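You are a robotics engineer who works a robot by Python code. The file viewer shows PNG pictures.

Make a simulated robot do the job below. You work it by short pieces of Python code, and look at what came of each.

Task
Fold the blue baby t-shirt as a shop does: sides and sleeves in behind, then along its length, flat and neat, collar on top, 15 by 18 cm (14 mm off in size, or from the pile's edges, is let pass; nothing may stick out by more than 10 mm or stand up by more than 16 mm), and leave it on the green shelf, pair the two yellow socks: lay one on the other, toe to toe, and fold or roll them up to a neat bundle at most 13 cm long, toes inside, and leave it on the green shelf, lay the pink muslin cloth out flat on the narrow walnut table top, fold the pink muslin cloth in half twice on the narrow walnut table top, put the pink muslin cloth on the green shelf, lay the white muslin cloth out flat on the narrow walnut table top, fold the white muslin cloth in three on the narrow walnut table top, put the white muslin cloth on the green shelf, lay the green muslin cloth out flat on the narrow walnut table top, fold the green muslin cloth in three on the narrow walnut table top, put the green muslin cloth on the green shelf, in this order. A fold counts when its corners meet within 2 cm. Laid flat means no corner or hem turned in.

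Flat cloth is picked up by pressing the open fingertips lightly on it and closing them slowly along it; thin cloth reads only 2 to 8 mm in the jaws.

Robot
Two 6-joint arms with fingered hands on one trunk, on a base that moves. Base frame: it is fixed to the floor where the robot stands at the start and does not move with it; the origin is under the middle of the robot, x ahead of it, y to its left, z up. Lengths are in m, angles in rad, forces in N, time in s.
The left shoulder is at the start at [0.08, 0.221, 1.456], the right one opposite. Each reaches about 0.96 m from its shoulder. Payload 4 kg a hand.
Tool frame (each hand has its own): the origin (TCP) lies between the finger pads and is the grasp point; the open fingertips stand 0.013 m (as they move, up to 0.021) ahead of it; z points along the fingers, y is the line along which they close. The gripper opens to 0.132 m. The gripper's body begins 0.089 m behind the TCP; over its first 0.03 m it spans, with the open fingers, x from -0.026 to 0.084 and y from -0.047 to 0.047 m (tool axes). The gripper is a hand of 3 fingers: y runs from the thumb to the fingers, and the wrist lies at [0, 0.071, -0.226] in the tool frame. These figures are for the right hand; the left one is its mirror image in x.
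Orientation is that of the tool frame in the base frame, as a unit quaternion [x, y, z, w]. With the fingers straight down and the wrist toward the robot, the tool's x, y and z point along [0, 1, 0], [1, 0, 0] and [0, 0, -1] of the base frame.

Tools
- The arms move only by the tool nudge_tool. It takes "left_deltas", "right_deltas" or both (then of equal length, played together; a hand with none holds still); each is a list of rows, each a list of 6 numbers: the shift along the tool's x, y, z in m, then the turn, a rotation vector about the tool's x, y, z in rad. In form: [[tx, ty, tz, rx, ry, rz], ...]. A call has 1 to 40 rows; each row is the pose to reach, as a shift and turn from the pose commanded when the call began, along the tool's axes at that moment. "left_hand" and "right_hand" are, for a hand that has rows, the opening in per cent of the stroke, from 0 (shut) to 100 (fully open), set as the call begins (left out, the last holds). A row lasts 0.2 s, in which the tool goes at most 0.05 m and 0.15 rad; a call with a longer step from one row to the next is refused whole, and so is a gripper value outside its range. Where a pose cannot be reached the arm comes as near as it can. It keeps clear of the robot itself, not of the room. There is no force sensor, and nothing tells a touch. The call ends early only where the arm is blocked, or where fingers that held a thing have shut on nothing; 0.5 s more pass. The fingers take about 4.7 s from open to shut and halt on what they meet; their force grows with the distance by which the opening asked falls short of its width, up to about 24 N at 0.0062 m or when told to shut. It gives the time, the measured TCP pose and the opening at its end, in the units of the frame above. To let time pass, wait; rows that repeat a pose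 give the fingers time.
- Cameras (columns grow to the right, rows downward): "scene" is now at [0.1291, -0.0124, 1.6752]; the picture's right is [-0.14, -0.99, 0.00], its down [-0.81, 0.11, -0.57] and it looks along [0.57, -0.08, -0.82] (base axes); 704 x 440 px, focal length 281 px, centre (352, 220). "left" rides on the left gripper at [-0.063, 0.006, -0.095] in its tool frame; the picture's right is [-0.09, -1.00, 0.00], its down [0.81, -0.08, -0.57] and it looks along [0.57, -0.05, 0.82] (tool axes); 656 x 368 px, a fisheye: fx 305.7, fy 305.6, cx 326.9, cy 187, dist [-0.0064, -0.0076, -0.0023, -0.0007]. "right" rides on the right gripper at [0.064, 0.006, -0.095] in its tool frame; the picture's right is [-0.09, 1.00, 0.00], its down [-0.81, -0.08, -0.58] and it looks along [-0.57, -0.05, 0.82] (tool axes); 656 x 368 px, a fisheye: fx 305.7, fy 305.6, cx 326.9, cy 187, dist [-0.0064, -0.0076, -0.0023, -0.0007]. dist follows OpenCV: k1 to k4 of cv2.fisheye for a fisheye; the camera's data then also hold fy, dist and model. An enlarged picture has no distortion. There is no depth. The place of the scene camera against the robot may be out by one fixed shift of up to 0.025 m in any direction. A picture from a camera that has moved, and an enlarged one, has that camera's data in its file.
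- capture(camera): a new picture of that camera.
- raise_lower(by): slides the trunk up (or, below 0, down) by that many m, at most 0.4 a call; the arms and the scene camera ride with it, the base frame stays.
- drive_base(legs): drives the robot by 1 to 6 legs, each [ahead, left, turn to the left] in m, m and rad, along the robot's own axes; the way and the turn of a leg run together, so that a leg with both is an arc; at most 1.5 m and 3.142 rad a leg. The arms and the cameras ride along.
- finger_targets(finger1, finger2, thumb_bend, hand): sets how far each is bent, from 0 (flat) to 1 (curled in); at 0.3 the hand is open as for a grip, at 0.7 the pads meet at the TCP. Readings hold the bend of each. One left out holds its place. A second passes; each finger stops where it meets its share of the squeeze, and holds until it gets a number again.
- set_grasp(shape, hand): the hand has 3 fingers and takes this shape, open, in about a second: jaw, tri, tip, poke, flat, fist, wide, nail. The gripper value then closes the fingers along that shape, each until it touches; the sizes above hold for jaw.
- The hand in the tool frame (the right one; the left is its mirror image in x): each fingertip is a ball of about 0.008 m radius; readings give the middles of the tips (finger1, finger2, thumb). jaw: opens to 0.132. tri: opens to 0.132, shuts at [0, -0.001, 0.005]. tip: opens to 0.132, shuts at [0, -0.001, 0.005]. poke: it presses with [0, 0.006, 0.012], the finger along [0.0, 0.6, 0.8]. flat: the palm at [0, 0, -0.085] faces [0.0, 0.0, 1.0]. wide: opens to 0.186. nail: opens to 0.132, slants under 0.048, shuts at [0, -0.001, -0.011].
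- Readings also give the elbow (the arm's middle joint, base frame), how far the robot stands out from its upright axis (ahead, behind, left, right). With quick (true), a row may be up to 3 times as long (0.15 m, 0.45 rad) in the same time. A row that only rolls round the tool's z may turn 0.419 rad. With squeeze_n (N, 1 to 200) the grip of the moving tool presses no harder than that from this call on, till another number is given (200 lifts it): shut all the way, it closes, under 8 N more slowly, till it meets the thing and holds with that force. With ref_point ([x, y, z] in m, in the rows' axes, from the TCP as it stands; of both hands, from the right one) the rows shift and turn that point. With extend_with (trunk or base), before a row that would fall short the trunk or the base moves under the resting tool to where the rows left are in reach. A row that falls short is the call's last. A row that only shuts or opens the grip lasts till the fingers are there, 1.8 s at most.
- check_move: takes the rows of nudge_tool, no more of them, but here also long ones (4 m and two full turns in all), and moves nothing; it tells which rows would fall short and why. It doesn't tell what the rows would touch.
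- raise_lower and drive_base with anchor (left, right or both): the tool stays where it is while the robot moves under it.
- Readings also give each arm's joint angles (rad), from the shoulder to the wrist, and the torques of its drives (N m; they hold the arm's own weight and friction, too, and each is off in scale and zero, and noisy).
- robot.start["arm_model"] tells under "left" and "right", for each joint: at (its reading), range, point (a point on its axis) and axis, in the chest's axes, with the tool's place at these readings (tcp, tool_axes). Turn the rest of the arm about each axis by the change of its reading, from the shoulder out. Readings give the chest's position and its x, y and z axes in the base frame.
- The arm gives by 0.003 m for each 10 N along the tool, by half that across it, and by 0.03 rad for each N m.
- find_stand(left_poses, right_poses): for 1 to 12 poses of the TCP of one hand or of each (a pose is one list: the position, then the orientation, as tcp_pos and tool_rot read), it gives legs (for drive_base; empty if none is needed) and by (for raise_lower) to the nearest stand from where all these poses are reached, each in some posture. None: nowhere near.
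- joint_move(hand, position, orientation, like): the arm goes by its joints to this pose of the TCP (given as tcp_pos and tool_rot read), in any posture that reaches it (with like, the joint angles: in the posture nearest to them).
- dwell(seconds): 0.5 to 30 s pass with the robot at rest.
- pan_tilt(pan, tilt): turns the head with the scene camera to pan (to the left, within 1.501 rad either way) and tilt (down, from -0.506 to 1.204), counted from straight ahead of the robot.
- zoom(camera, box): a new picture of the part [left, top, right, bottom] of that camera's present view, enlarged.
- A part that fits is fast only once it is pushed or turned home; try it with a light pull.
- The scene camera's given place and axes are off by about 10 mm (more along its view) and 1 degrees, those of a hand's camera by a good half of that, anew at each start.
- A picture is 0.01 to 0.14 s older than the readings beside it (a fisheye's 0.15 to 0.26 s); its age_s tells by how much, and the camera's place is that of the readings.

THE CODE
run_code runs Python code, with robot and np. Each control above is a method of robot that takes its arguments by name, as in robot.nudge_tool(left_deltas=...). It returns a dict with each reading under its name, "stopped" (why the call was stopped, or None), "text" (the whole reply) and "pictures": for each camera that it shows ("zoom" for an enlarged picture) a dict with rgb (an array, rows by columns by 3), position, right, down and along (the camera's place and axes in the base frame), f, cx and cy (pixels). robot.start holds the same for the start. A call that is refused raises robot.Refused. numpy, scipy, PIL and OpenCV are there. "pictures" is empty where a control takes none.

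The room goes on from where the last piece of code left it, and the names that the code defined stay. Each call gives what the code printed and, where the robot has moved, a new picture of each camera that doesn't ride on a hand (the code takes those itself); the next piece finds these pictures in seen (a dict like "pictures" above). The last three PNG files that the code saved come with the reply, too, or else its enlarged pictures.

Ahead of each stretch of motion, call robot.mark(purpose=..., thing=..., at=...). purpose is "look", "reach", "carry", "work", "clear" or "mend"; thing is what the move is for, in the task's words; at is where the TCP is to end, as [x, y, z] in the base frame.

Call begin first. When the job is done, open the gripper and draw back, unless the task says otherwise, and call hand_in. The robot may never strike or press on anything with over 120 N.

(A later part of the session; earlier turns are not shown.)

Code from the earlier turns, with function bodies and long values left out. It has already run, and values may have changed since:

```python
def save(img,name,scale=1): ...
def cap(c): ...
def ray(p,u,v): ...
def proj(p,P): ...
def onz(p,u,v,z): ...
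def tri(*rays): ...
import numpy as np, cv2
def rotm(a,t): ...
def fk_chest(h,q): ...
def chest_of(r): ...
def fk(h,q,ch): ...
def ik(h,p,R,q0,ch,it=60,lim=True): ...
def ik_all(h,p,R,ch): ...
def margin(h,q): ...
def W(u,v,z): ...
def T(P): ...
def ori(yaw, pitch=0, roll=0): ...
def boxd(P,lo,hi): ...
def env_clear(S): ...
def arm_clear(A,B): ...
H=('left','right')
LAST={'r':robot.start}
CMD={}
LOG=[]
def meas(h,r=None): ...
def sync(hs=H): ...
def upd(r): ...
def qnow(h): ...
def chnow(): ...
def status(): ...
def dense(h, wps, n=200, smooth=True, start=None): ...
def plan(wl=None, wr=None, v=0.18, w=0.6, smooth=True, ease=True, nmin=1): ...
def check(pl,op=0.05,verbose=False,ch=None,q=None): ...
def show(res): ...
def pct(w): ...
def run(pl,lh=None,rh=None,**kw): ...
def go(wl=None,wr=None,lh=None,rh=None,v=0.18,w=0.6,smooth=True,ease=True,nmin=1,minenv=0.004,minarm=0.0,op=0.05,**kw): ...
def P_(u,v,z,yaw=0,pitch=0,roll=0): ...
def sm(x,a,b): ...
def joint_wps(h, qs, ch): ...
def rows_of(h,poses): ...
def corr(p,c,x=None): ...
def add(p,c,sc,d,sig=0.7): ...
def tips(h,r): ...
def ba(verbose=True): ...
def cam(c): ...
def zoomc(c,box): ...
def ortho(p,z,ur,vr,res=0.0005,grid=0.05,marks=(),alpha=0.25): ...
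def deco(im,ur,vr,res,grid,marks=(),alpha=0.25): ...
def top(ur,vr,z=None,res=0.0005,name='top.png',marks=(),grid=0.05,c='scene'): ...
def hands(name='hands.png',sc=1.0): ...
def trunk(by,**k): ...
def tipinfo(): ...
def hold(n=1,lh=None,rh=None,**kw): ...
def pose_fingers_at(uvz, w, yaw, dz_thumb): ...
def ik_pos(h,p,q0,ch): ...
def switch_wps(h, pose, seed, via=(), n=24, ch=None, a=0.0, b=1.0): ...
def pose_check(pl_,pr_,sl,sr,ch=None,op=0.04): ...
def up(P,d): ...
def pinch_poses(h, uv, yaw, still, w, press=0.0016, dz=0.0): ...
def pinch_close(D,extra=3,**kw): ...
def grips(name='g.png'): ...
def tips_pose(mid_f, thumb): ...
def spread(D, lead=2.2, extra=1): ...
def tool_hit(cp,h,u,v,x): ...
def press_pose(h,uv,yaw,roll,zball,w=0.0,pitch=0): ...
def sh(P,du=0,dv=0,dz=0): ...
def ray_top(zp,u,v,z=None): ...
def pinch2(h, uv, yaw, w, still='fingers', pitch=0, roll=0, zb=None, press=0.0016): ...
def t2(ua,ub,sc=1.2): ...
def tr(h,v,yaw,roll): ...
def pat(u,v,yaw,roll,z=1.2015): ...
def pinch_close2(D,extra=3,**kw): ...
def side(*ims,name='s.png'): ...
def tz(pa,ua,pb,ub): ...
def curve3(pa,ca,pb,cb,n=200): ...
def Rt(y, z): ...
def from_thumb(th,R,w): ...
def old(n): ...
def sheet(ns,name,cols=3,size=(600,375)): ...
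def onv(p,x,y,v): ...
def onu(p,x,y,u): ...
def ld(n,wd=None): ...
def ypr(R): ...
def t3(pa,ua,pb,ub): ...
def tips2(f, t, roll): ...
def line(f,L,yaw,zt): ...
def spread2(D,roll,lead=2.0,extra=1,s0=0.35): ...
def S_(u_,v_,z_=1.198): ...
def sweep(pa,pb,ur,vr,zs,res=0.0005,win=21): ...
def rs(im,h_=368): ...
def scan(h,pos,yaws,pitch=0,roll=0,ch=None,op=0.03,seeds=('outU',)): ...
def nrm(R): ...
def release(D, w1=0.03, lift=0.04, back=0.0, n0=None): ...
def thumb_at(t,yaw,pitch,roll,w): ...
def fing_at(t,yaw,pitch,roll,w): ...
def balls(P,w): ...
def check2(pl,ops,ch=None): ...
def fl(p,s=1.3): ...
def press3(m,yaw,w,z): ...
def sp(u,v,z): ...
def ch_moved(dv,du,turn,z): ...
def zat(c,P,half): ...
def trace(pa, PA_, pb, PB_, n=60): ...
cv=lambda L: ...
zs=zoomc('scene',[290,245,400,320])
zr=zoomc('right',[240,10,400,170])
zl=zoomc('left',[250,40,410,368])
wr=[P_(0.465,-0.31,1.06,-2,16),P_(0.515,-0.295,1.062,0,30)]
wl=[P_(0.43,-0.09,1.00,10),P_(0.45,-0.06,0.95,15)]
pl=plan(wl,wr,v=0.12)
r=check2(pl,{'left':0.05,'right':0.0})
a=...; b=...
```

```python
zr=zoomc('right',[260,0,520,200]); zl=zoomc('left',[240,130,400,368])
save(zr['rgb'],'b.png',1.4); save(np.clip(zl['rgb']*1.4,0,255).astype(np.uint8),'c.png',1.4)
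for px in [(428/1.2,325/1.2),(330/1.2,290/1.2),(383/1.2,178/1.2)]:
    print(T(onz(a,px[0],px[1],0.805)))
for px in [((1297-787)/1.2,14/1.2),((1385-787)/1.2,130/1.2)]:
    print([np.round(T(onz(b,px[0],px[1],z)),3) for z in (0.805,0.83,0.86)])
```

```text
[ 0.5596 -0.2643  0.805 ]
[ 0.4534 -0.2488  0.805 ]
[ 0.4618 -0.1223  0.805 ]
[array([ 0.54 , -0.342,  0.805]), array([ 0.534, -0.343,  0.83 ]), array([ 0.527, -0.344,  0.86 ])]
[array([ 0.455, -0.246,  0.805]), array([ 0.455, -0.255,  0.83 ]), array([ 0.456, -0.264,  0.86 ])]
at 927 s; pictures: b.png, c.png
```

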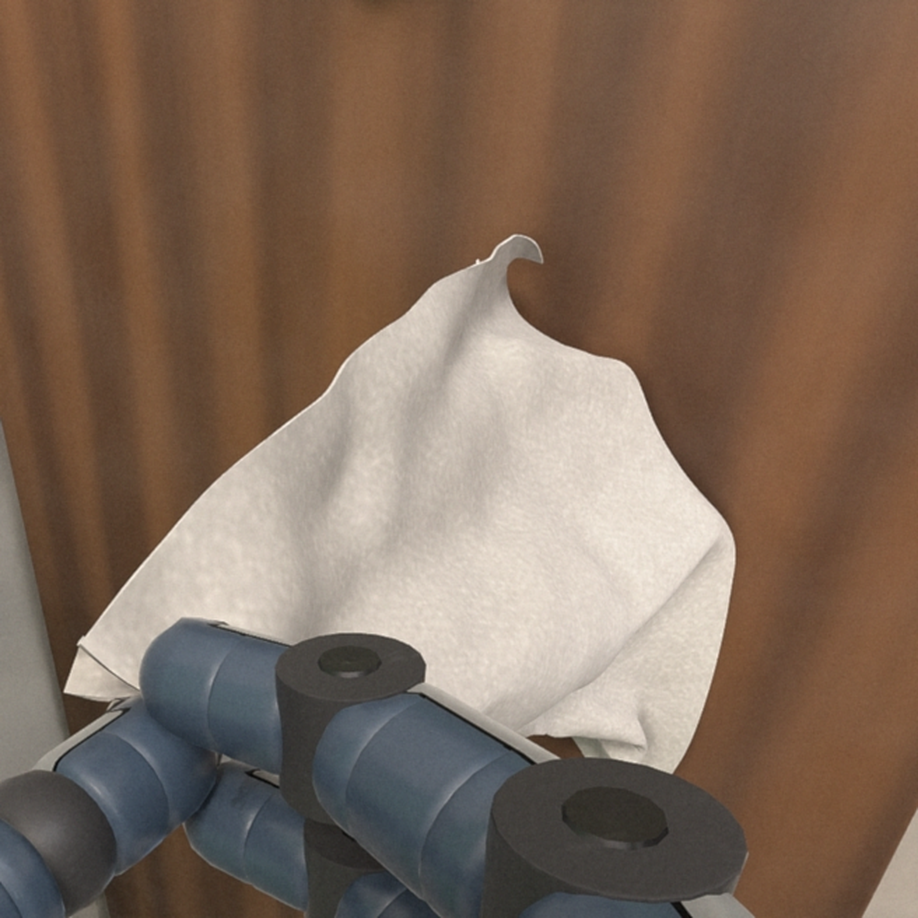

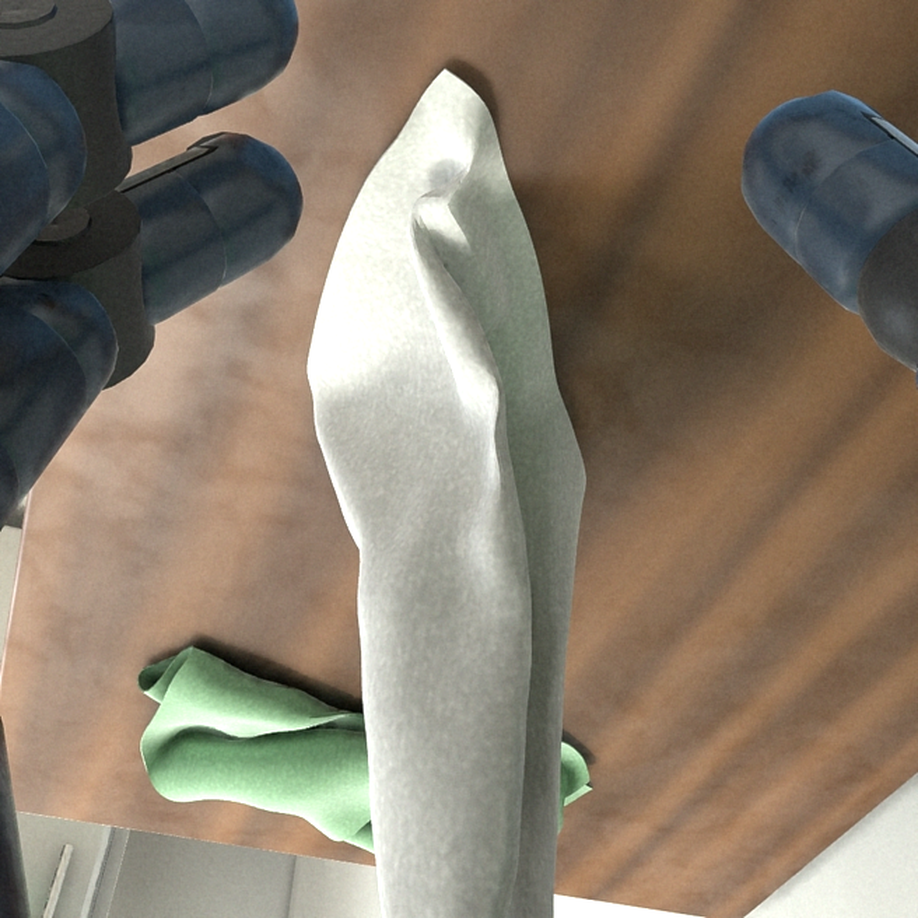

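```python
for px in [(445,70),(500,170),(550,320),(555,390),(585,475),(425,200),(497,400)]:
    print(px,np.round(T(onz(zl,px[0]/1.4,px[1]/1.4,0.806)),3))
def ball_at(h,t,yaw,pitch,roll,w):
    # the lowest finger ball goes to t
    R=ori(yaw,pitch,roll);offs=[np.array([s*0.012,w/2+0.0085,0.005]) for s in(1,-1)]
    o=min(offs,key=lambda o:(R@o)[2]);return (W(*t)-R@o,R)
Ph=ball_at('left',(0.535,-0.185,0.862),12,4,-12,0.05); print(balls(Ph,0.05))
robot.mark(purpose='mend',thing='white muslin cloth',at=Ph[0].tolist())
wl=[P_(0.52,-0.10,0.885,14,2,-6),Ph]
wr=[P_(0.513,-0.30,1.045,0,30),P_(0.508,-0.308,1.025,0,30)]
pl=plan(wl,wr,v=0.12); r=check2(pl,{'left':0.05,'right':0.0})
if r[0]<0.002 and r[1]>0.003 and r[2]>0.0:
    run(pl); status(); a,b=hands(sc=1.2)
    save(ortho(a,0.806,(0.42,0.62),(-0.34,-0.10),res=0.0003,grid=0.02),'a.png')
```

```text
(445, 70) [ 0.458 -0.124  0.806]
(500, 170) [ 0.482 -0.148  0.806]
(550, 320) [ 0.516 -0.195  0.806]
(555, 390) [ 0.529 -0.222  0.806]
(585, 475) [ 0.554 -0.257  0.806]
(425, 200) [ 0.465 -0.165  0.806]
(497, 400) [ 0.512 -0.233  0.806]
[[0.5401, -0.2079, 0.8672], [0.5355, -0.1849, 0.862], [0.6033, -0.1825, 0.8673]]
ik 0.0 mar 0.23 (0.036, 'thumb', 'shelf', 'right', 0) (0.069, 'wrist', 'palm', 10) 11 {'left': [-0.32, 0.13, 1.71, -0.2, -1.12, -2.53], 'right': [-0.55, -0.11, 2.28, -0.6, -1.09, -2.62]}
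left uvz [ 0.5696 -0.1882  0.8697] err mm [-0.2  0.4 -0.6] rot err 0.004 w 0.0499 q [-0.32  0.13  1.72 -0.2  -1.12 -2.53]
right uvz [ 0.5072 -0.3084  1.0235] err mm [-0.8 -0.4 -1.5] rot err 0.002 w 0.0 q [-0.56 -0.13  2.29 -0.6  -1.08 -2.62]
clock 929.9 chest z 1.3998 stopped None
at 930 s; pictures: scene, hands.png, a.png
```

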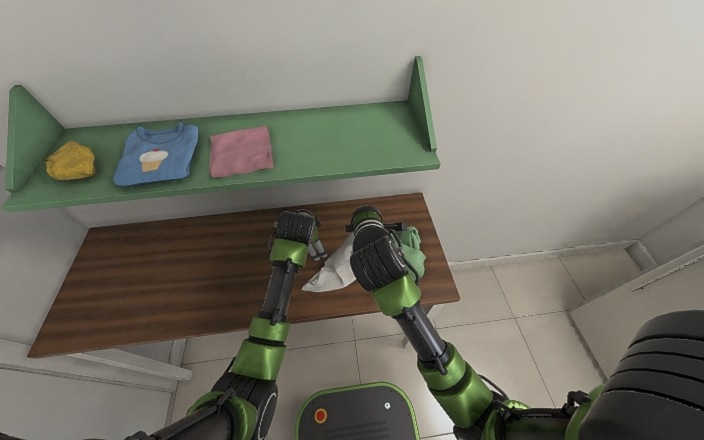

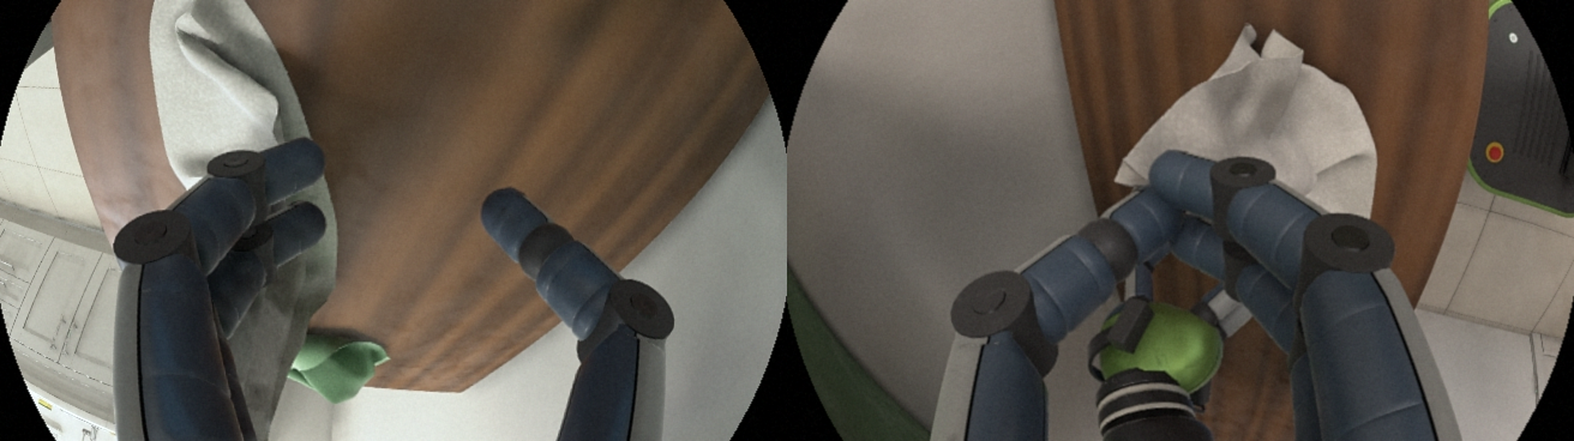

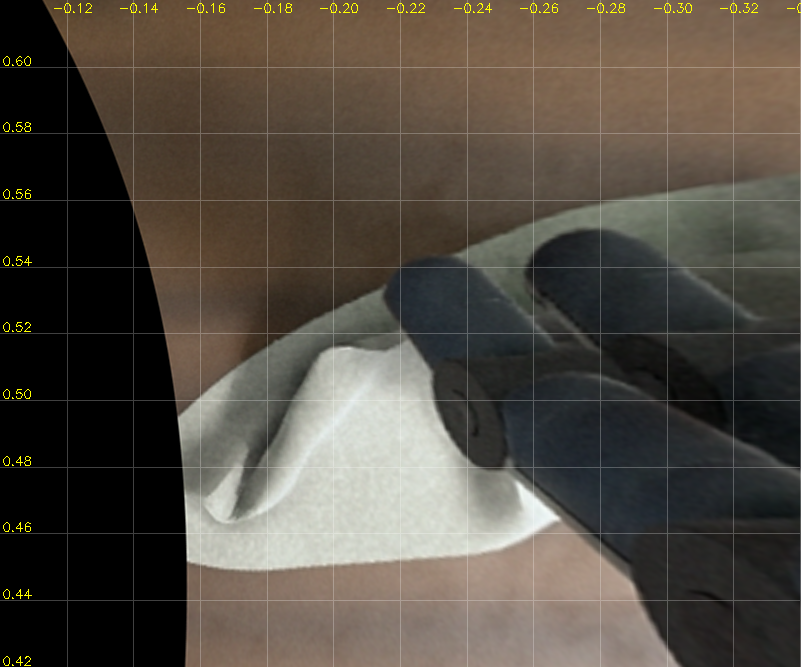

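```python
zr=zoomc('right',[330,5,470,110]); zl=zoomc('left',[190,150,330,368])
save(zr['rgb'],'b.png',1.4); save(np.clip(zl['rgb']*1.7,0,255).astype(np.uint8),'c.png',1.4)
save(ortho(zr,0.806,(0.45,0.62),(-0.40,-0.26),res=0.0002,grid=0.02),'a.png')
```

```text
at 933 s; pictures: b.png, c.png, a.png
```

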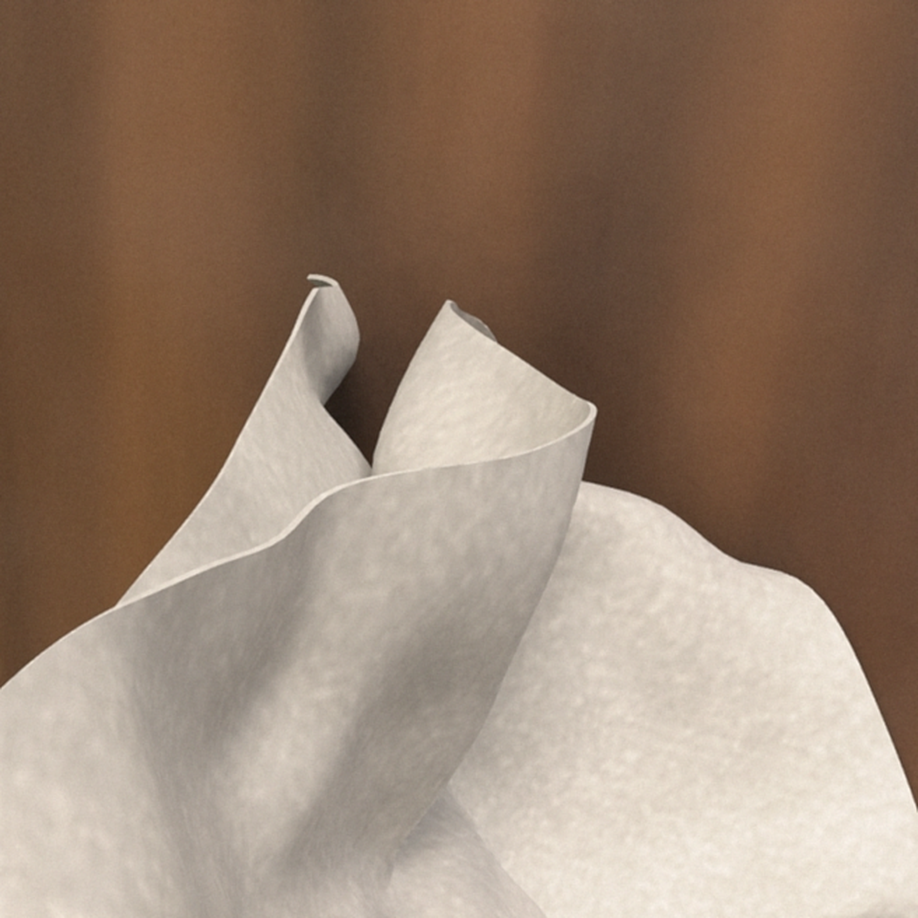

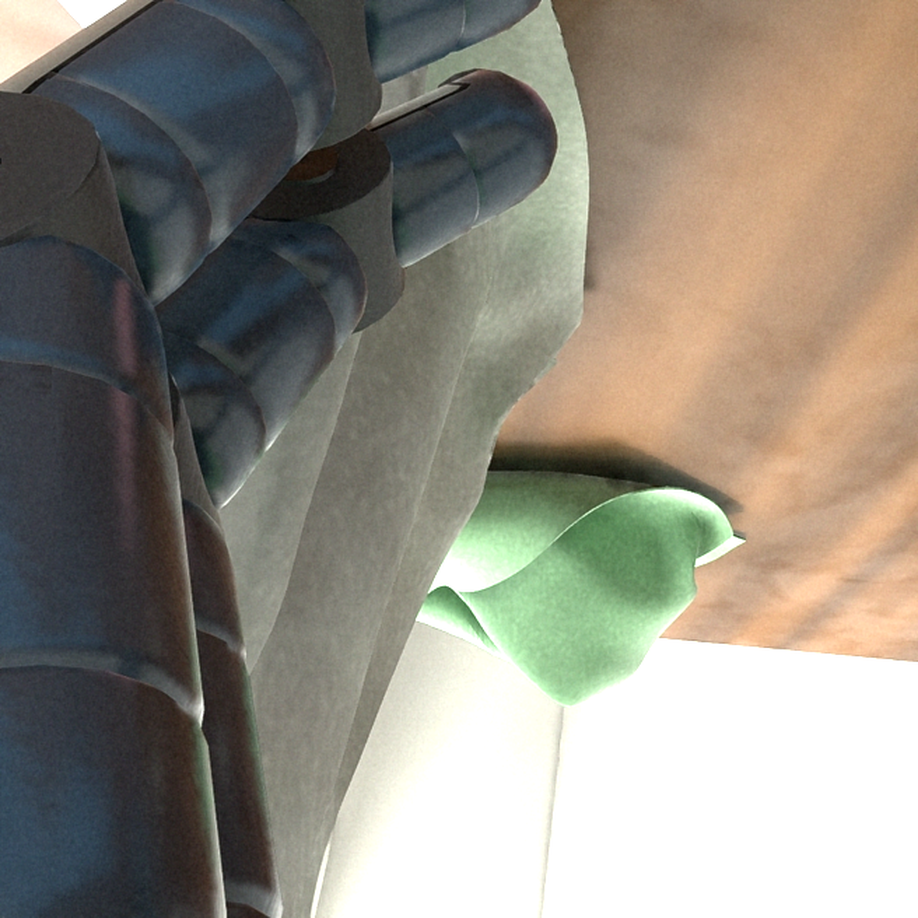

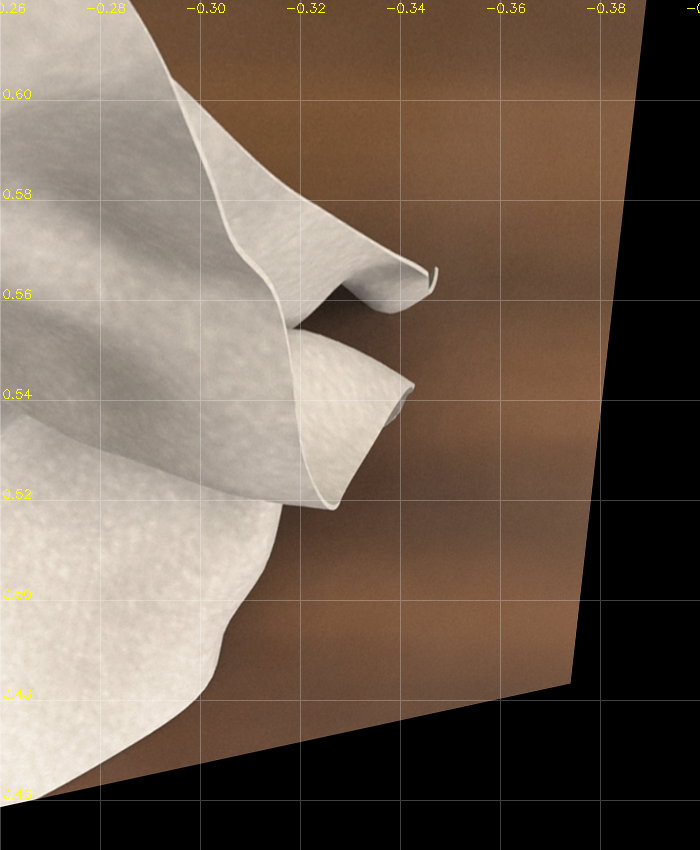

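```python
P0=ball_at('left',(0.537,-0.250,0.8098),8,4,-10,0.05)
P1=ball_at('left',(0.570,-0.172,0.8098),8,4,-10,0.05)
print(balls(P0,0.05))
robot.mark(purpose='mend',thing='white muslin cloth',at=P1[0].tolist())
wl=[ball_at('left',(0.543,-0.235,0.84),9,4,-11,0.05),ball_at('left',(0.538,-0.249,0.818),8,4,-10,0.05),P0]
wr=[P_(0.50,-0.318,1.015,0,30),P_(0.492,-0.322,1.003,0,30),P_(0.49,-0.322,1.0,0,30)]
pl=plan(wl,wr,v=0.06); r=check2(pl,{'left':0.05,'right':0.0})
if r[0]<0.002 and r[1]>0.002 and r[2]>0.005:
    run(pl); status(); a,b=hands(sc=1.2)
```

```text
[[0.5405, -0.2733, 0.8142], [0.5375, -0.2499, 0.8098], [0.6052, -0.2523, 0.816]]
ik 0.0 mar 0.27 (0.016, 'fing', 'table', 'left', 9) (0.028, 'wrist', 'fing', 9) 10 {'left': [-0.46, 0.2, 1.48, -0.33, -0.98, -2.4], 'right': [-0.55, -0.21, 2.29, -0.62, -1.01, -2.57]}
left uvz [ 0.5712 -0.2556  0.8187] err mm [-0.1  0.7  0.3] rot err 0.002 w 0.0499 q [-0.47  0.19  1.49 -0.33 -0.98 -2.4 ]
right uvz [ 0.4892 -0.3225  0.9986] err mm [-0.8 -0.5 -1.4] rot err 0.003 w 0.0 q [-0.55 -0.22  2.3  -0.62 -1.01 -2.57]
clock 935.3 chest z 1.3999 stopped None
at 936 s; pictures: scene, hands.png
```

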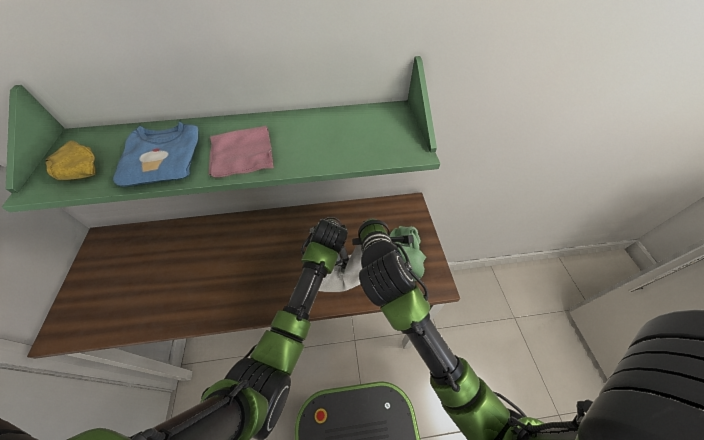

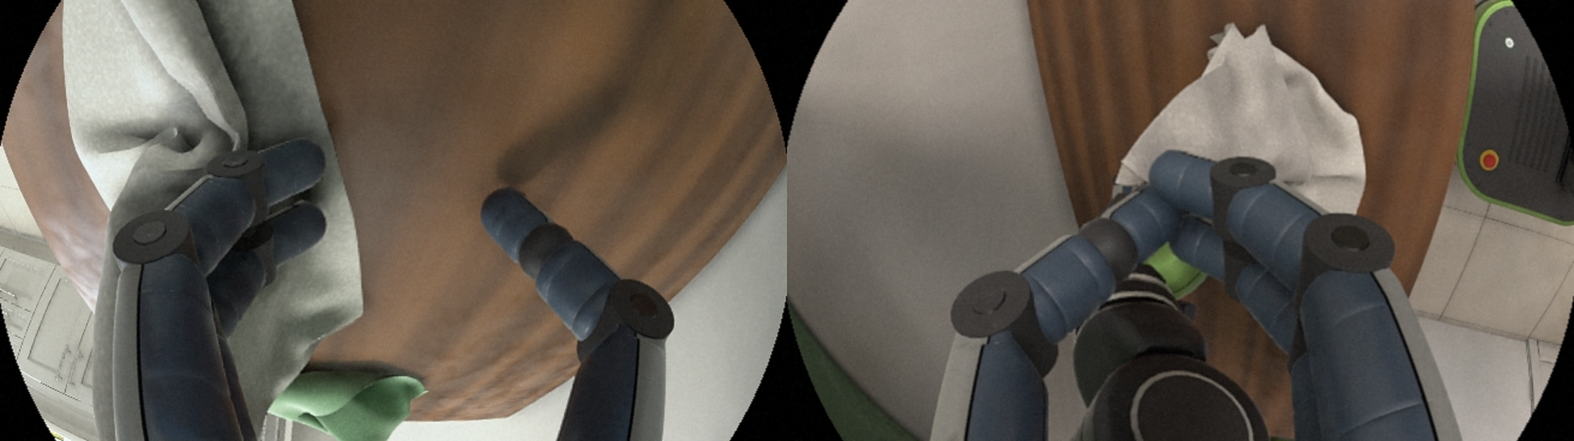

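```python
P1=ball_at('left',(0.572,-0.175,0.8095),8,4,-10,0.05)
wl=[ball_at('left',(0.556,-0.215,0.8093),8,4,-10,0.05),P1]
wr=[P_(0.485,-0.312,0.99,0,30),P_(0.475,-0.295,0.965,-2,30)]
pl=plan(wl,wr,v=0.07); r=check2(pl,{'left':0.05,'right':0.0})
if r[0]<0.002 and r[1]>0.002 and r[2]>0.005:
    run(pl)
    a,b=hands('h0.png',sc=1.2)
    wr=[P_(0.435,-0.30,0.91,-10,24),P_(0.41,-0.305,0.852,-22,14)]
    pl=plan(None,wr,v=0.12); r=check2(pl,{'left':0.05,'right':0.0})
    print(r)
```

```text
ik 0.0 mar 0.28 (0.015, 'fing', 'table', 'left', 3) (0.031, 'wrist', 'fing', 0) 8 {'left': [-0.28, 0.21, 1.45, -0.18, -0.92, -2.61], 'right': [-0.66, -0.23, 2.2, -0.79, -1.01, -2.36]}
ik 0.0 mar 0.37 (0.047, 'fing', 'table', 'right', 7) (0.083, 'fore', 'palm', 0) 8 {'right': [-0.72, -0.26, 2.02, -0.8, -1.28, -1.95]}
(np.float64(4.759805383532103e-06), 0.047, 0.083)
at 940 s; pictures: scene, h0.png
```

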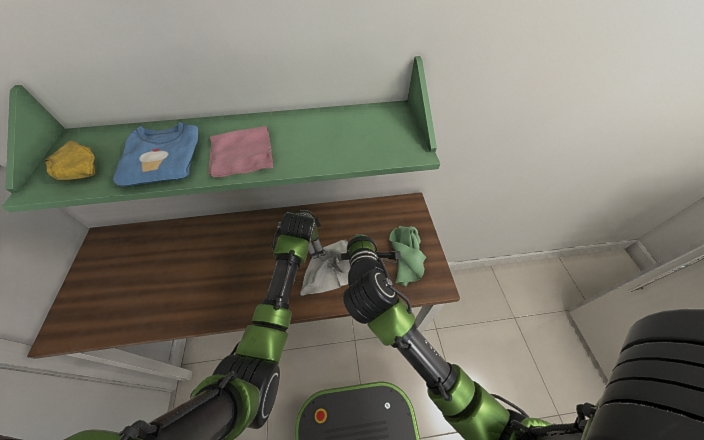

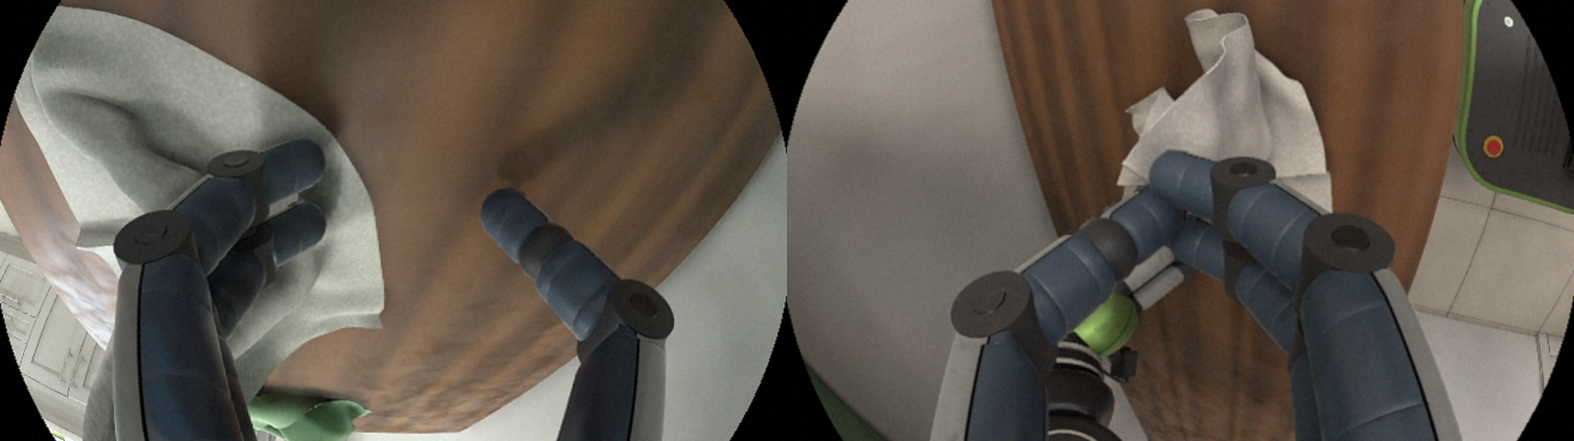

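```python
robot.mark(purpose='mend',thing='white muslin cloth',at=W(0.41,-0.305,0.852).tolist())
run(pl); status(); a,b=hands(sc=1.2); zs=top((0.35,0.68),(-0.42,-0.06),res=0.0004)
save(ortho(a,0.806,(0.42,0.66),(-0.34,-0.08),res=0.0003,grid=0.02),'a.png')
```

```text
left uvz [ 0.6058 -0.1806  0.8188] err mm [-0.6  0.6  0.7] rot err 0.004 w 0.0498 q [-0.29  0.21  1.47 -0.19 -0.94 -2.61]
right uvz [ 0.4092 -0.3056  0.8505] err mm [-0.8 -0.6 -1.5] rot err 0.004 w 0.0 q [-0.73 -0.27  2.02 -0.81 -1.28 -1.94]
clock 942.3 chest z 1.3998 stopped None
at 943 s; pictures: scene, hands.png, top.png, a.png
```

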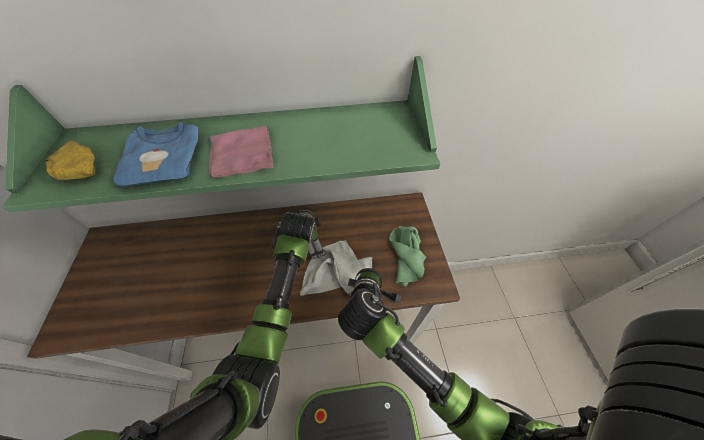

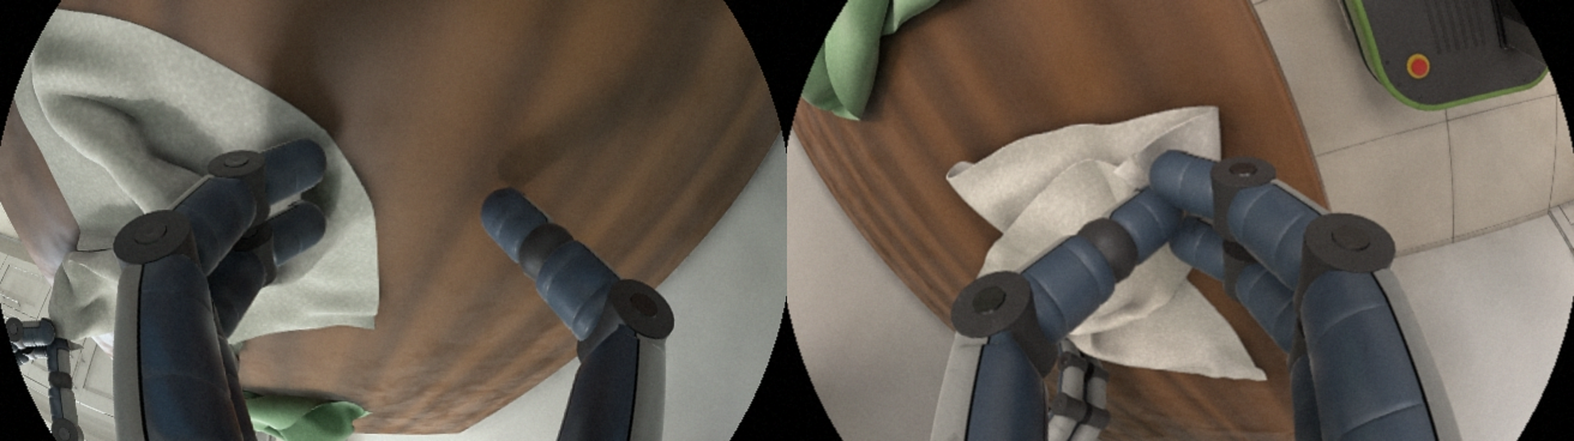

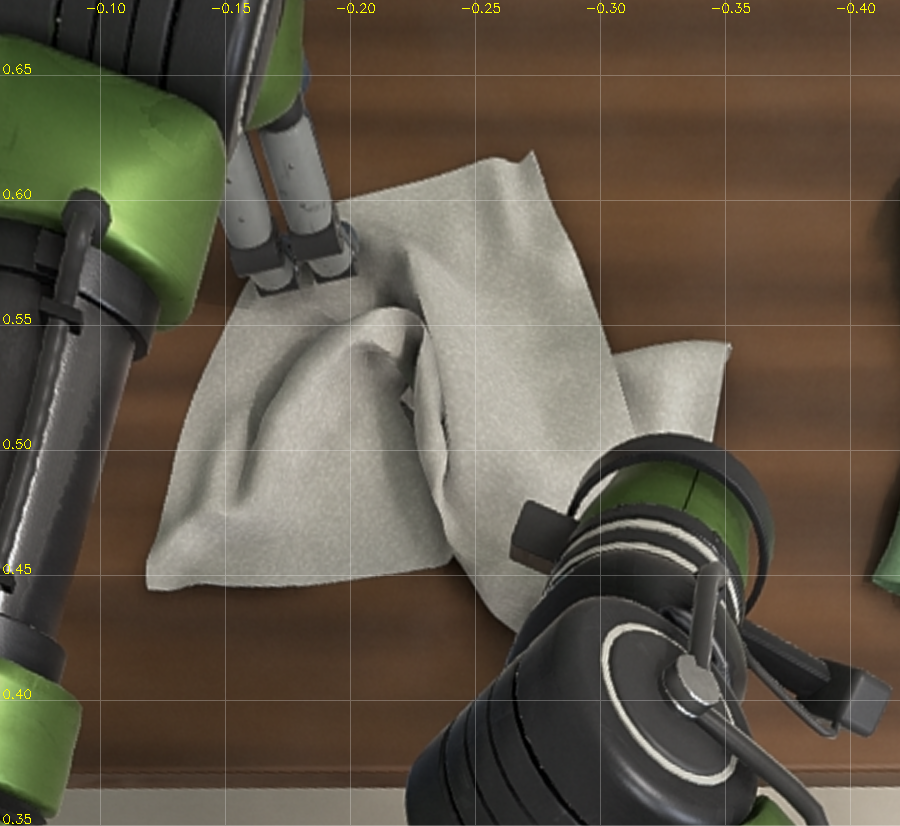

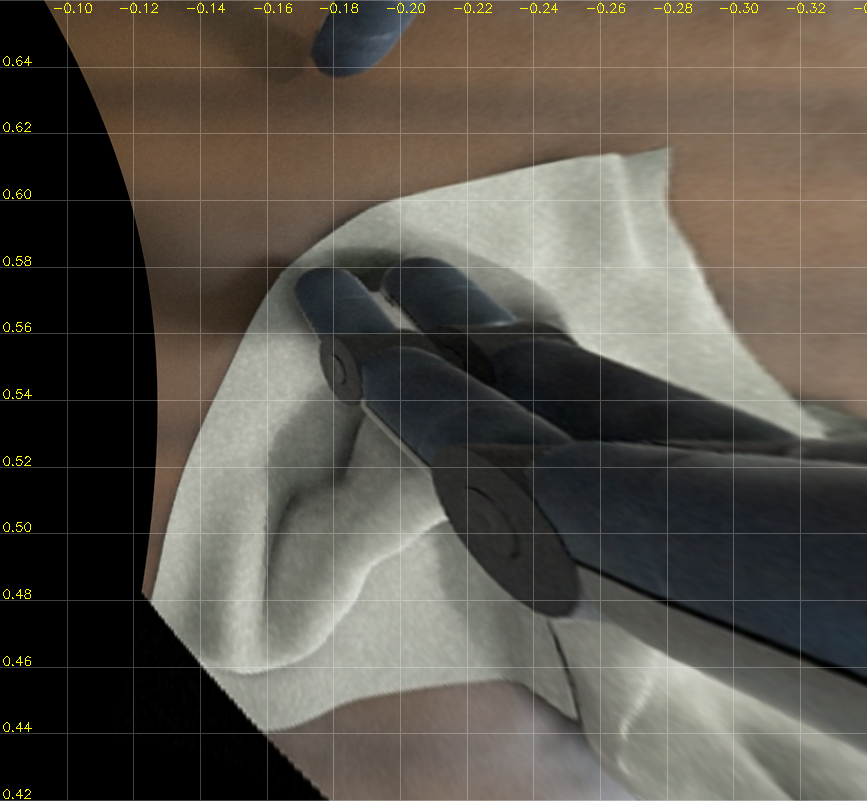

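```python
tipinfo()
for h in H:
    print(h)
    for i in range(1,len(LOG)-1):
        L0,L,L1=LOG[i-1],LOG[i],LOG[i+1]
        if L[h+'_grip_width']<0.006 and L0[h+'_grip_width']>0.02:
            p0,R0=meas(h,L0);p,R=meas(h,L)
            if T(p)[2]<0.83:
                t0=[T(p0+R0@np.array(t)) for t in L0[h+'_fingertips']];t1=[T(p+R@np.array(t)) for t in L[h+'_fingertips']]
                f0=(t0[0]+t0[1])/2;f1=(t1[0]+t1[1])/2
                print(round(L['clock']),'w0',L0[h+'_grip_width'],'z0',[round(t[2]*1000-800,1) for t in t0],'z1',[round(t[2]*1000-800,1) for t in t1],'fmove',round(np.linalg.norm((f1-f0)[:2])*1000),'w',L[h+'_grip_width'],L[h+'_bend'],'next',L1[h+'_bend'],np.round(T(p),3))
```

```text
ft tips uvz [[0.5721, -0.1743, 0.8106], [0.5749, -0.1978, 0.815], [0.6399, -0.1765, 0.8161]] bend [0.55, 0.55, 0.55] tq [0.85, 12.14, -0.21, 7.45, -0.08, 0.41, -0.12]
right tips uvz [[0.4057, -0.3164, 0.8454], [0.4112, -0.2928, 0.8452], [0.4159, -0.3082, 0.8477]] bend [0.73, 0.71, 0.7] tq [-1.73, 5.48, -0.2, 8.59, -0.66, 0.21, -0.12]
left
18 w0 0.0362 z0 [np.float64(10.7), np.float64(11.3), np.float64(11.6)] z1 [np.float64(10.1), np.float64(11.9), np.float64(12.8)] fmove 20 w 0.0 [0.71, 0.71, 0.7] next [0.71, 0.71, 0.7] [0.429 0.154 0.816]
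73 w0 0.0285 z0 [np.float64(9.4), np.float64(9.8), np.float64(11.1)] z1 [np.float64(9.5), np.float64(9.6), np.float64(11.6)] fmove 33 w 0.0 [0.71, 0.71, 0.7] next [0.71, 0.71, 0.7] [0.674 0.136 0.816]
108 w0 0.0282 z0 [np.float64(9.9), np.float64(10.1), np.float64(11.2)] z1 [np.float64(11.3), np.float64(10.9), np.float64(11.2)] fmove 2 w 0.0 [0.71, 0.71, 0.7] next [0.71, 0.71, 0.7] [ 0.457 -0.122  0.816]
150 w0 0.0298 z0 [np.float64(11.3), np.float64(12.6), np.float64(11.2)] z1 [np.float64(11.4), np.float64(13.4), np.float64(12.4)] fmove 2 w 0.0 [0.71, 0.72, 0.7] next [0.71, 0.72, 0.7] [0.677 0.084 0.816]
172 w0 0.0341 z0 [np.float64(13.5), np.float64(14.0), np.float64(31.1)] z1 [np.float64(15.0), np.float64(19.5), np.float64(19.5)] fmove 12 w 0.0 [0.72, 0.74, 0.7] next [0.71, 0.74, 0.71] [0.399 0.096 0.822]
198 w0 0.0854 z0 [np.float64(-54.1), np.float64(-52.6), np.float64(44.4)] z1 [np.float64(-1.6), np.float64(-2.4), np.float64(13.9)] fmove 8 w 0.0 [0.72, 0.71, 0.69] next [0.71, 0.71, 0.7] [0.351 0.096 0.803]
377 w0 0.0322 z0 [np.float64(17.2), np.float64(16.6), np.float64(15.5)] z1 [np.float64(12.9), np.float64(15.7), np.float64(15.4)] fmove 38 w 0.0 [0.7, 0.73, 0.7] next [0.7, 0.73, 0.7] [0.677 0.109 0.82 ]
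397 w0 0.0309 z0 [np.float64(12.5), np.float64(13.3), np.float64(10.6)] z1 [np.float64(12.4), np.float64(14.1), np.float64(13.0)] fmove 1 w 0.0 [0.72, 0.71, 0.7] next [0.72, 0.71, 0.7] [0.674 0.038 0.818]
435 w0 0.1091 z0 [np.float64(-64.5), np.float64(-66.1), np.float64(58.3)] z1 [np.float64(-1.7), np.float64(-2.3), np.float64(16.9)] fmove 8 w 0.0 [0.71, 0.72, 0.68] next [0.71, 0.71, 0.68] [0.351 0.042 0.803]
484 w0 0.0304 z0 [np.float64(11.5), np.float64(11.1), np.float64(9.9)] z1 [np.float64(10.2), np.float64(11.8), np.float64(11.0)] fmove 1 w 0.0 [0.71, 0.71, 0.7] next [0.71, 0.71, 0.7] [0.698 0.506 0.816]
543 w0 0.0362 z0 [np.float64(13.4), np.float64(13.3), np.float64(16.0)] z1 [np.float64(13.6), np.float64(13.1), np.float64(16.0)] fmove 39 w 0.0 [0.71, 0.7, 0.71] next [0.71, 0.7, 0.71] [0.579 0.319 0.82 ]
558 w0 0.0402 z0 [np.float64(13.5), np.float64(11.9), np.float64(21.9)] z1 [np.float64(17.5), np.float64(19.2), np.float64(22.1)] fmove 44 w 0.0029 [0.71, 0.72, 0.67] next [0.71, 0.72, 0.67] [0.68  0.334 0.824]
595 w0 0.0258 z0 [np.float64(9.5), np.float64(10.4), np.float64(10.7)] z1 [np.float64(10.1), np.float64(10.3), np.float64(11.3)] fmove 3 w 0.0 [0.72, 0.71, 0.7] next [0.72, 0.71, 0.7] [ 0.574 -0.227  0.815]
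649 w0 0.0211 z0 [np.float64(11.1), np.float64(10.2), np.float64(11.0)] z1 [np.float64(10.8), np.float64(10.2), np.float64(11.4)] fmove 4 w 0.0 [0.73, 0.72, 0.7] next [0.72, 0.72, 0.7] [0.65  0.122 0.815]
659 w0 0.0309 z0 [np.float64(9.9), np.float64(10.1), np.float64(10.9)] z1 [np.float64(8.5), np.float64(10.3), np.float64(11.1)] fmove 2 w 0.0 [0.71, 0.72, 0.7] next [0.71, 0.72, 0.7] [0.646 0.12  0.815]
781 w0 0.0397 z0 [np.float64(-4.6), np.float64(-6.1), np.float64(49.3)] z1 [np.float64(-1.5), np.float64(-1.7), np.float64(9.1)] fmove 1 w 0.0 [0.71, 0.71, 0.7] next [0.71, 0.71, 0.7] [ 0.353 -0.009  0.805]
822 w0 0.0256 z0 [np.float64(-6.3), np.float64(-5.1), np.float64(35.4)] z1 [np.float64(-0.7), np.float64(0.1), np.float64(12.6)] fmove 1 w 0.0 [0.71, 0.71, 0.7] next [0.71, 0.71, 0.7] [ 0.354 -0.004  0.805]
881 w0 0.0301 z0 [np.float64(11.4), np.float64(10.9), np.float64(10.2)] z1 [np.float64(10.1), np.float64(9.1), np.float64(11.4)] fmove 7 w 0.0 [0.72, 0.71, 0.7] next [0.72, 0.71, 0.7] [ 0.693 -0.213  0.815]
898 w0 0.0322 z0 [np.float64(10.3), np.float64(9.5), np.float64(11.8)] z1 [np.float64(10.2), np.float64(10.1), np.float64(10.4)] fmove 3 w 0.0 [0.71, 0.71, 0.7] next [0.71, 0.71, 0.7] [ 0.599 -0.102  0.815]
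912 w0 0.0323 z0 [np.float64(8.7), np.float64(10.0), np.float64(10.6)] z1 [np.float64(9.8), np.float64(10.1), np.float64(12.0)] fmove 4 w 0.0 [0.71, 0.72, 0.7] next [0.72, 0.73, 0.7] [ 0.638 -0.03   0.816]
right
18 w0 0.0358 z0 [np.float64(12.1), np.float64(12.5), np.float64(12.8)] z1 [np.float64(11.8), np.float64(12.6), np.float64(12.6)] fmove 21 w 0.0 [0.71, 0.71, 0.7] next [0.71, 0.71, 0.7] [ 0.429 -0.074  0.817]
67 w0 0.0282 z0 [np.float64(12.0), np.float64(11.5), np.float64(12.0)] z1 [np.float64(10.9), np.float64(11.2), np.float64(12.2)] fmove 2 w 0.0 [0.71, 0.71, 0.7] next [0.73, 0.71, 0.7] [0.465 0.213 0.816]
113 w0 0.0275 z0 [np.float64(11.6), np.float64(10.7), np.float64(12.3)] z1 [np.float64(10.9), np.float64(8.9), np.float64(13.0)] fmove 33 w 0.0 [0.71, 0.71, 0.7] next [0.71, 0.71, 0.7] [ 0.67  -0.076  0.817]
128 w0 0.0349 z0 [np.float64(22.6), np.float64(23.1), np.float64(24.8)] z1 [np.float64(21.7), np.float64(22.4), np.float64(23.6)] fmove 19 w 0.0 [0.7, 0.71, 0.7] next [0.7, 0.71, 0.7] [ 0.673 -0.02   0.828]
150 w0 0.0294 z0 [np.float64(12.9), np.float64(14.8), np.float64(12.6)] z1 [np.float64(12.5), np.float64(14.1), np.float64(12.2)] fmove 1 w 0.0 [0.71, 0.71, 0.7] next [0.71, 0.71, 0.7] [ 0.672 -0.012  0.818]
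172 w0 0.0336 z0 [np.float64(13.6), np.float64(17.5), np.float64(34.0)] z1 [np.float64(14.2), np.float64(17.0), np.float64(21.8)] fmove 10 w 0.0 [0.71, 0.71, 0.7] next [0.71, 0.71, 0.7] [ 0.386 -0.001  0.824]
198 w0 0.0842 z0 [np.float64(-53.1), np.float64(-52.0), np.float64(43.8)] z1 [np.float64(-3.5), np.float64(-2.4), np.float64(16.0)] fmove 9 w 0.0 [0.71, 0.71, 0.68] next [0.71, 0.71, 0.68] [ 0.35  -0.008  0.803]
333 w0 0.0306 z0 [np.float64(13.7), np.float64(16.4), np.float64(17.5)] z1 [np.float64(12.2), np.float64(15.9), np.float64(15.1)] fmove 16 w 0.0 [0.71, 0.72, 0.7] next [0.71, 0.72, 0.7] [0.484 0.118 0.82 ]
341 w0 0.0264 z0 [np.float64(18.5), np.float64(21.0), np.float64(21.0)] z1 [np.float64(17.6), np.float64(20.4), np.float64(19.9)] fmove 18 w 0.0 [0.72, 0.71, 0.7] next [0.72, 0.71, 0.7] [0.484 0.11  0.825]
397 w0 0.0298 z0 [np.float64(12.9), np.float64(13.6), np.float64(11.1)] z1 [np.float64(13.2), np.float64(13.5), np.float64(13.3)] fmove 1 w 0.0 [0.72, 0.71, 0.7] next [0.72, 0.71, 0.7] [ 0.67  -0.05   0.818]
435 w0 0.1091 z0 [np.float64(-64.4), np.float64(-64.4), np.float64(56.8)] z1 [np.float64(-0.2), np.float64(-3.0), np.float64(16.7)] fmove 8 w 0.0 [0.72, 0.71, 0.69] next [0.72, 0.71, 0.69] [ 0.351 -0.049  0.804]
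522 w0 0.0454 z0 [np.float64(12.3), np.float64(13.8), np.float64(13.2)] z1 [np.float64(11.1), np.float64(12.1), np.float64(13.2)] fmove 49 w 0.0 [0.71, 0.71, 0.71] next [0.71, 0.71, 0.71] [0.477 0.358 0.818]
595 w0 0.0259 z0 [np.float64(12.8), np.float64(13.7), np.float64(11.8)] z1 [np.float64(11.2), np.float64(11.2), np.float64(12.2)] fmove 0 w 0.0 [0.72, 0.71, 0.7] next [0.72, 0.71, 0.7] [ 0.522 -0.371  0.817]
649 w0 0.0213 z0 [np.float64(12.0), np.float64(11.0), np.float64(11.7)] z1 [np.float64(10.4), np.float64(11.9), np.float64(12.5)] fmove 2 w 0.0 [0.71, 0.73, 0.7] next [0.71, 0.73, 0.7] [ 0.657 -0.1    0.817]
701 w0 0.0342 z0 [np.float64(11.0), np.float64(11.7), np.float64(11.0)] z1 [np.float64(11.4), np.float64(10.7), np.float64(12.0)] fmove 20 w 0.0 [0.71, 0.71, 0.7] next [0.71, 0.72, 0.7] [0.481 0.017 0.816]
744 w0 0.0275 z0 [np.float64(14.4), np.float64(15.4), np.float64(15.5)] z1 [np.float64(14.1), np.float64(13.7), np.float64(14.0)] fmove 17 w 0.0 [0.71, 0.7, 0.7] next [0.71, 0.7, 0.7] [ 0.423 -0.044  0.819]
912 w0 0.0306 z0 [np.float64(10.4), np.float64(9.9), np.float64(11.0)] z1 [np.float64(11.9), np.float64(11.3), np.float64(11.1)] fmove 4 w 0.0 [0.73, 0.71, 0.7] next [0.73, 0.71, 0.7] [ 0.597 -0.223  0.816]
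at 943 s; pictures: none, as the robot has not moved
```

```python
robot.mark(purpose='clear',thing='white muslin cloth',at=W(0.41,-0.31,0.875).tolist())
PL=pinch2('left',(0.469,-0.192),84,0.043,'fingers',0,0,zb=0.8095)
def pin_pose(uv,yaw,w,tilt=-1.6,zb=0.8095,still='fingers'):
    # tilt: about the hand's own finger line; below 0 lowers the thumb
    R=ori(yaw);ax=np.cross(-R[:,1],np.array([0,0,1.]));R=rotm(ax,np.radians(tilt))@R
    c=W(uv[0],uv[1],zb)
    if still=='fingers':o0=np.array([0,w/2+0.0085,0.005]);o1=np.array([0,0.006,0.005])
    elif still=='thumb':o0=np.array([0,-w/2-0.009,0.004]);o1=np.array([0,-0.0065,0.004])
    else:o0=o1=np.array([0,0,0.0045])
    return (c-R@o0,R),(c-R@o1,R)
PL=pin_pose((0.469,-0.192),84,0.043); print(balls(PL[0],0.043))
pl={'left':[up(CMD['left'],d) for d in (0.004,0.012,0.022,0.03,0.035)],'right':[CMD['right']]*3+[up(CMD['right'],0.005),up(CMD['right'],0.015)]}
run(pl,0.043,0.045)
robot.mark(purpose='reach',thing='white muslin cloth',at=PL[0][0].tolist())
wl=[P_(0.54,-0.15,0.862,40,0,-4),up(PL[0],0.035)]
wr=[P_(0.47,-0.38,0.885,-10,6),P_(0.56,-0.385,0.868,-3,0)]
pl=plan(wl,wr,v=0.16,w=0.7); r=check2(pl,{'left':0.043,'right':0.045})
if r[0]<0.002 and r[1]>0.002 and r[2]>0.005:
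    run(pl); status(); a,b=hands(sc=1.2)
    save(ortho(a,0.806,(0.41,0.55),(-0.24,-0.08),res=0.0002,grid=0.02,marks=balls(PL[0],0.043)),'a.png')
```

```text
[[0.481, -0.1928, 0.8095], [0.4571, -0.1902, 0.8095], [0.4753, -0.1318, 0.8088]]
ik 0.0 mar 0.03 (0.043, 'wrist', 'shelf', 'left', 1) (0.053, 'wrist', 'wrist', 10) 12 {'left': [-0.48, 0.15, 1.65, -0.68, -1.98, -1.42], 'right': [-0.2, 0.11, 1.75, -0.18, -1.19, -2.87]}
left uvz [ 0.472  -0.1613  0.8478] err mm [-0.1  0.7 -0.9] rot err 0.001 w 0.0432 q [-0.49  0.14  1.66 -0.68 -1.98 -1.42]
right uvz [ 0.5588 -0.3859  0.8667] err mm [-1.2 -0.9 -1.3] rot err 0.0 w 0.0466 q [-0.2   0.1   1.77 -0.18 -1.19 -2.88]
clock 947.7 chest z 1.3998 stopped None
at 948 s; pictures: scene, hands.png, a.png
```

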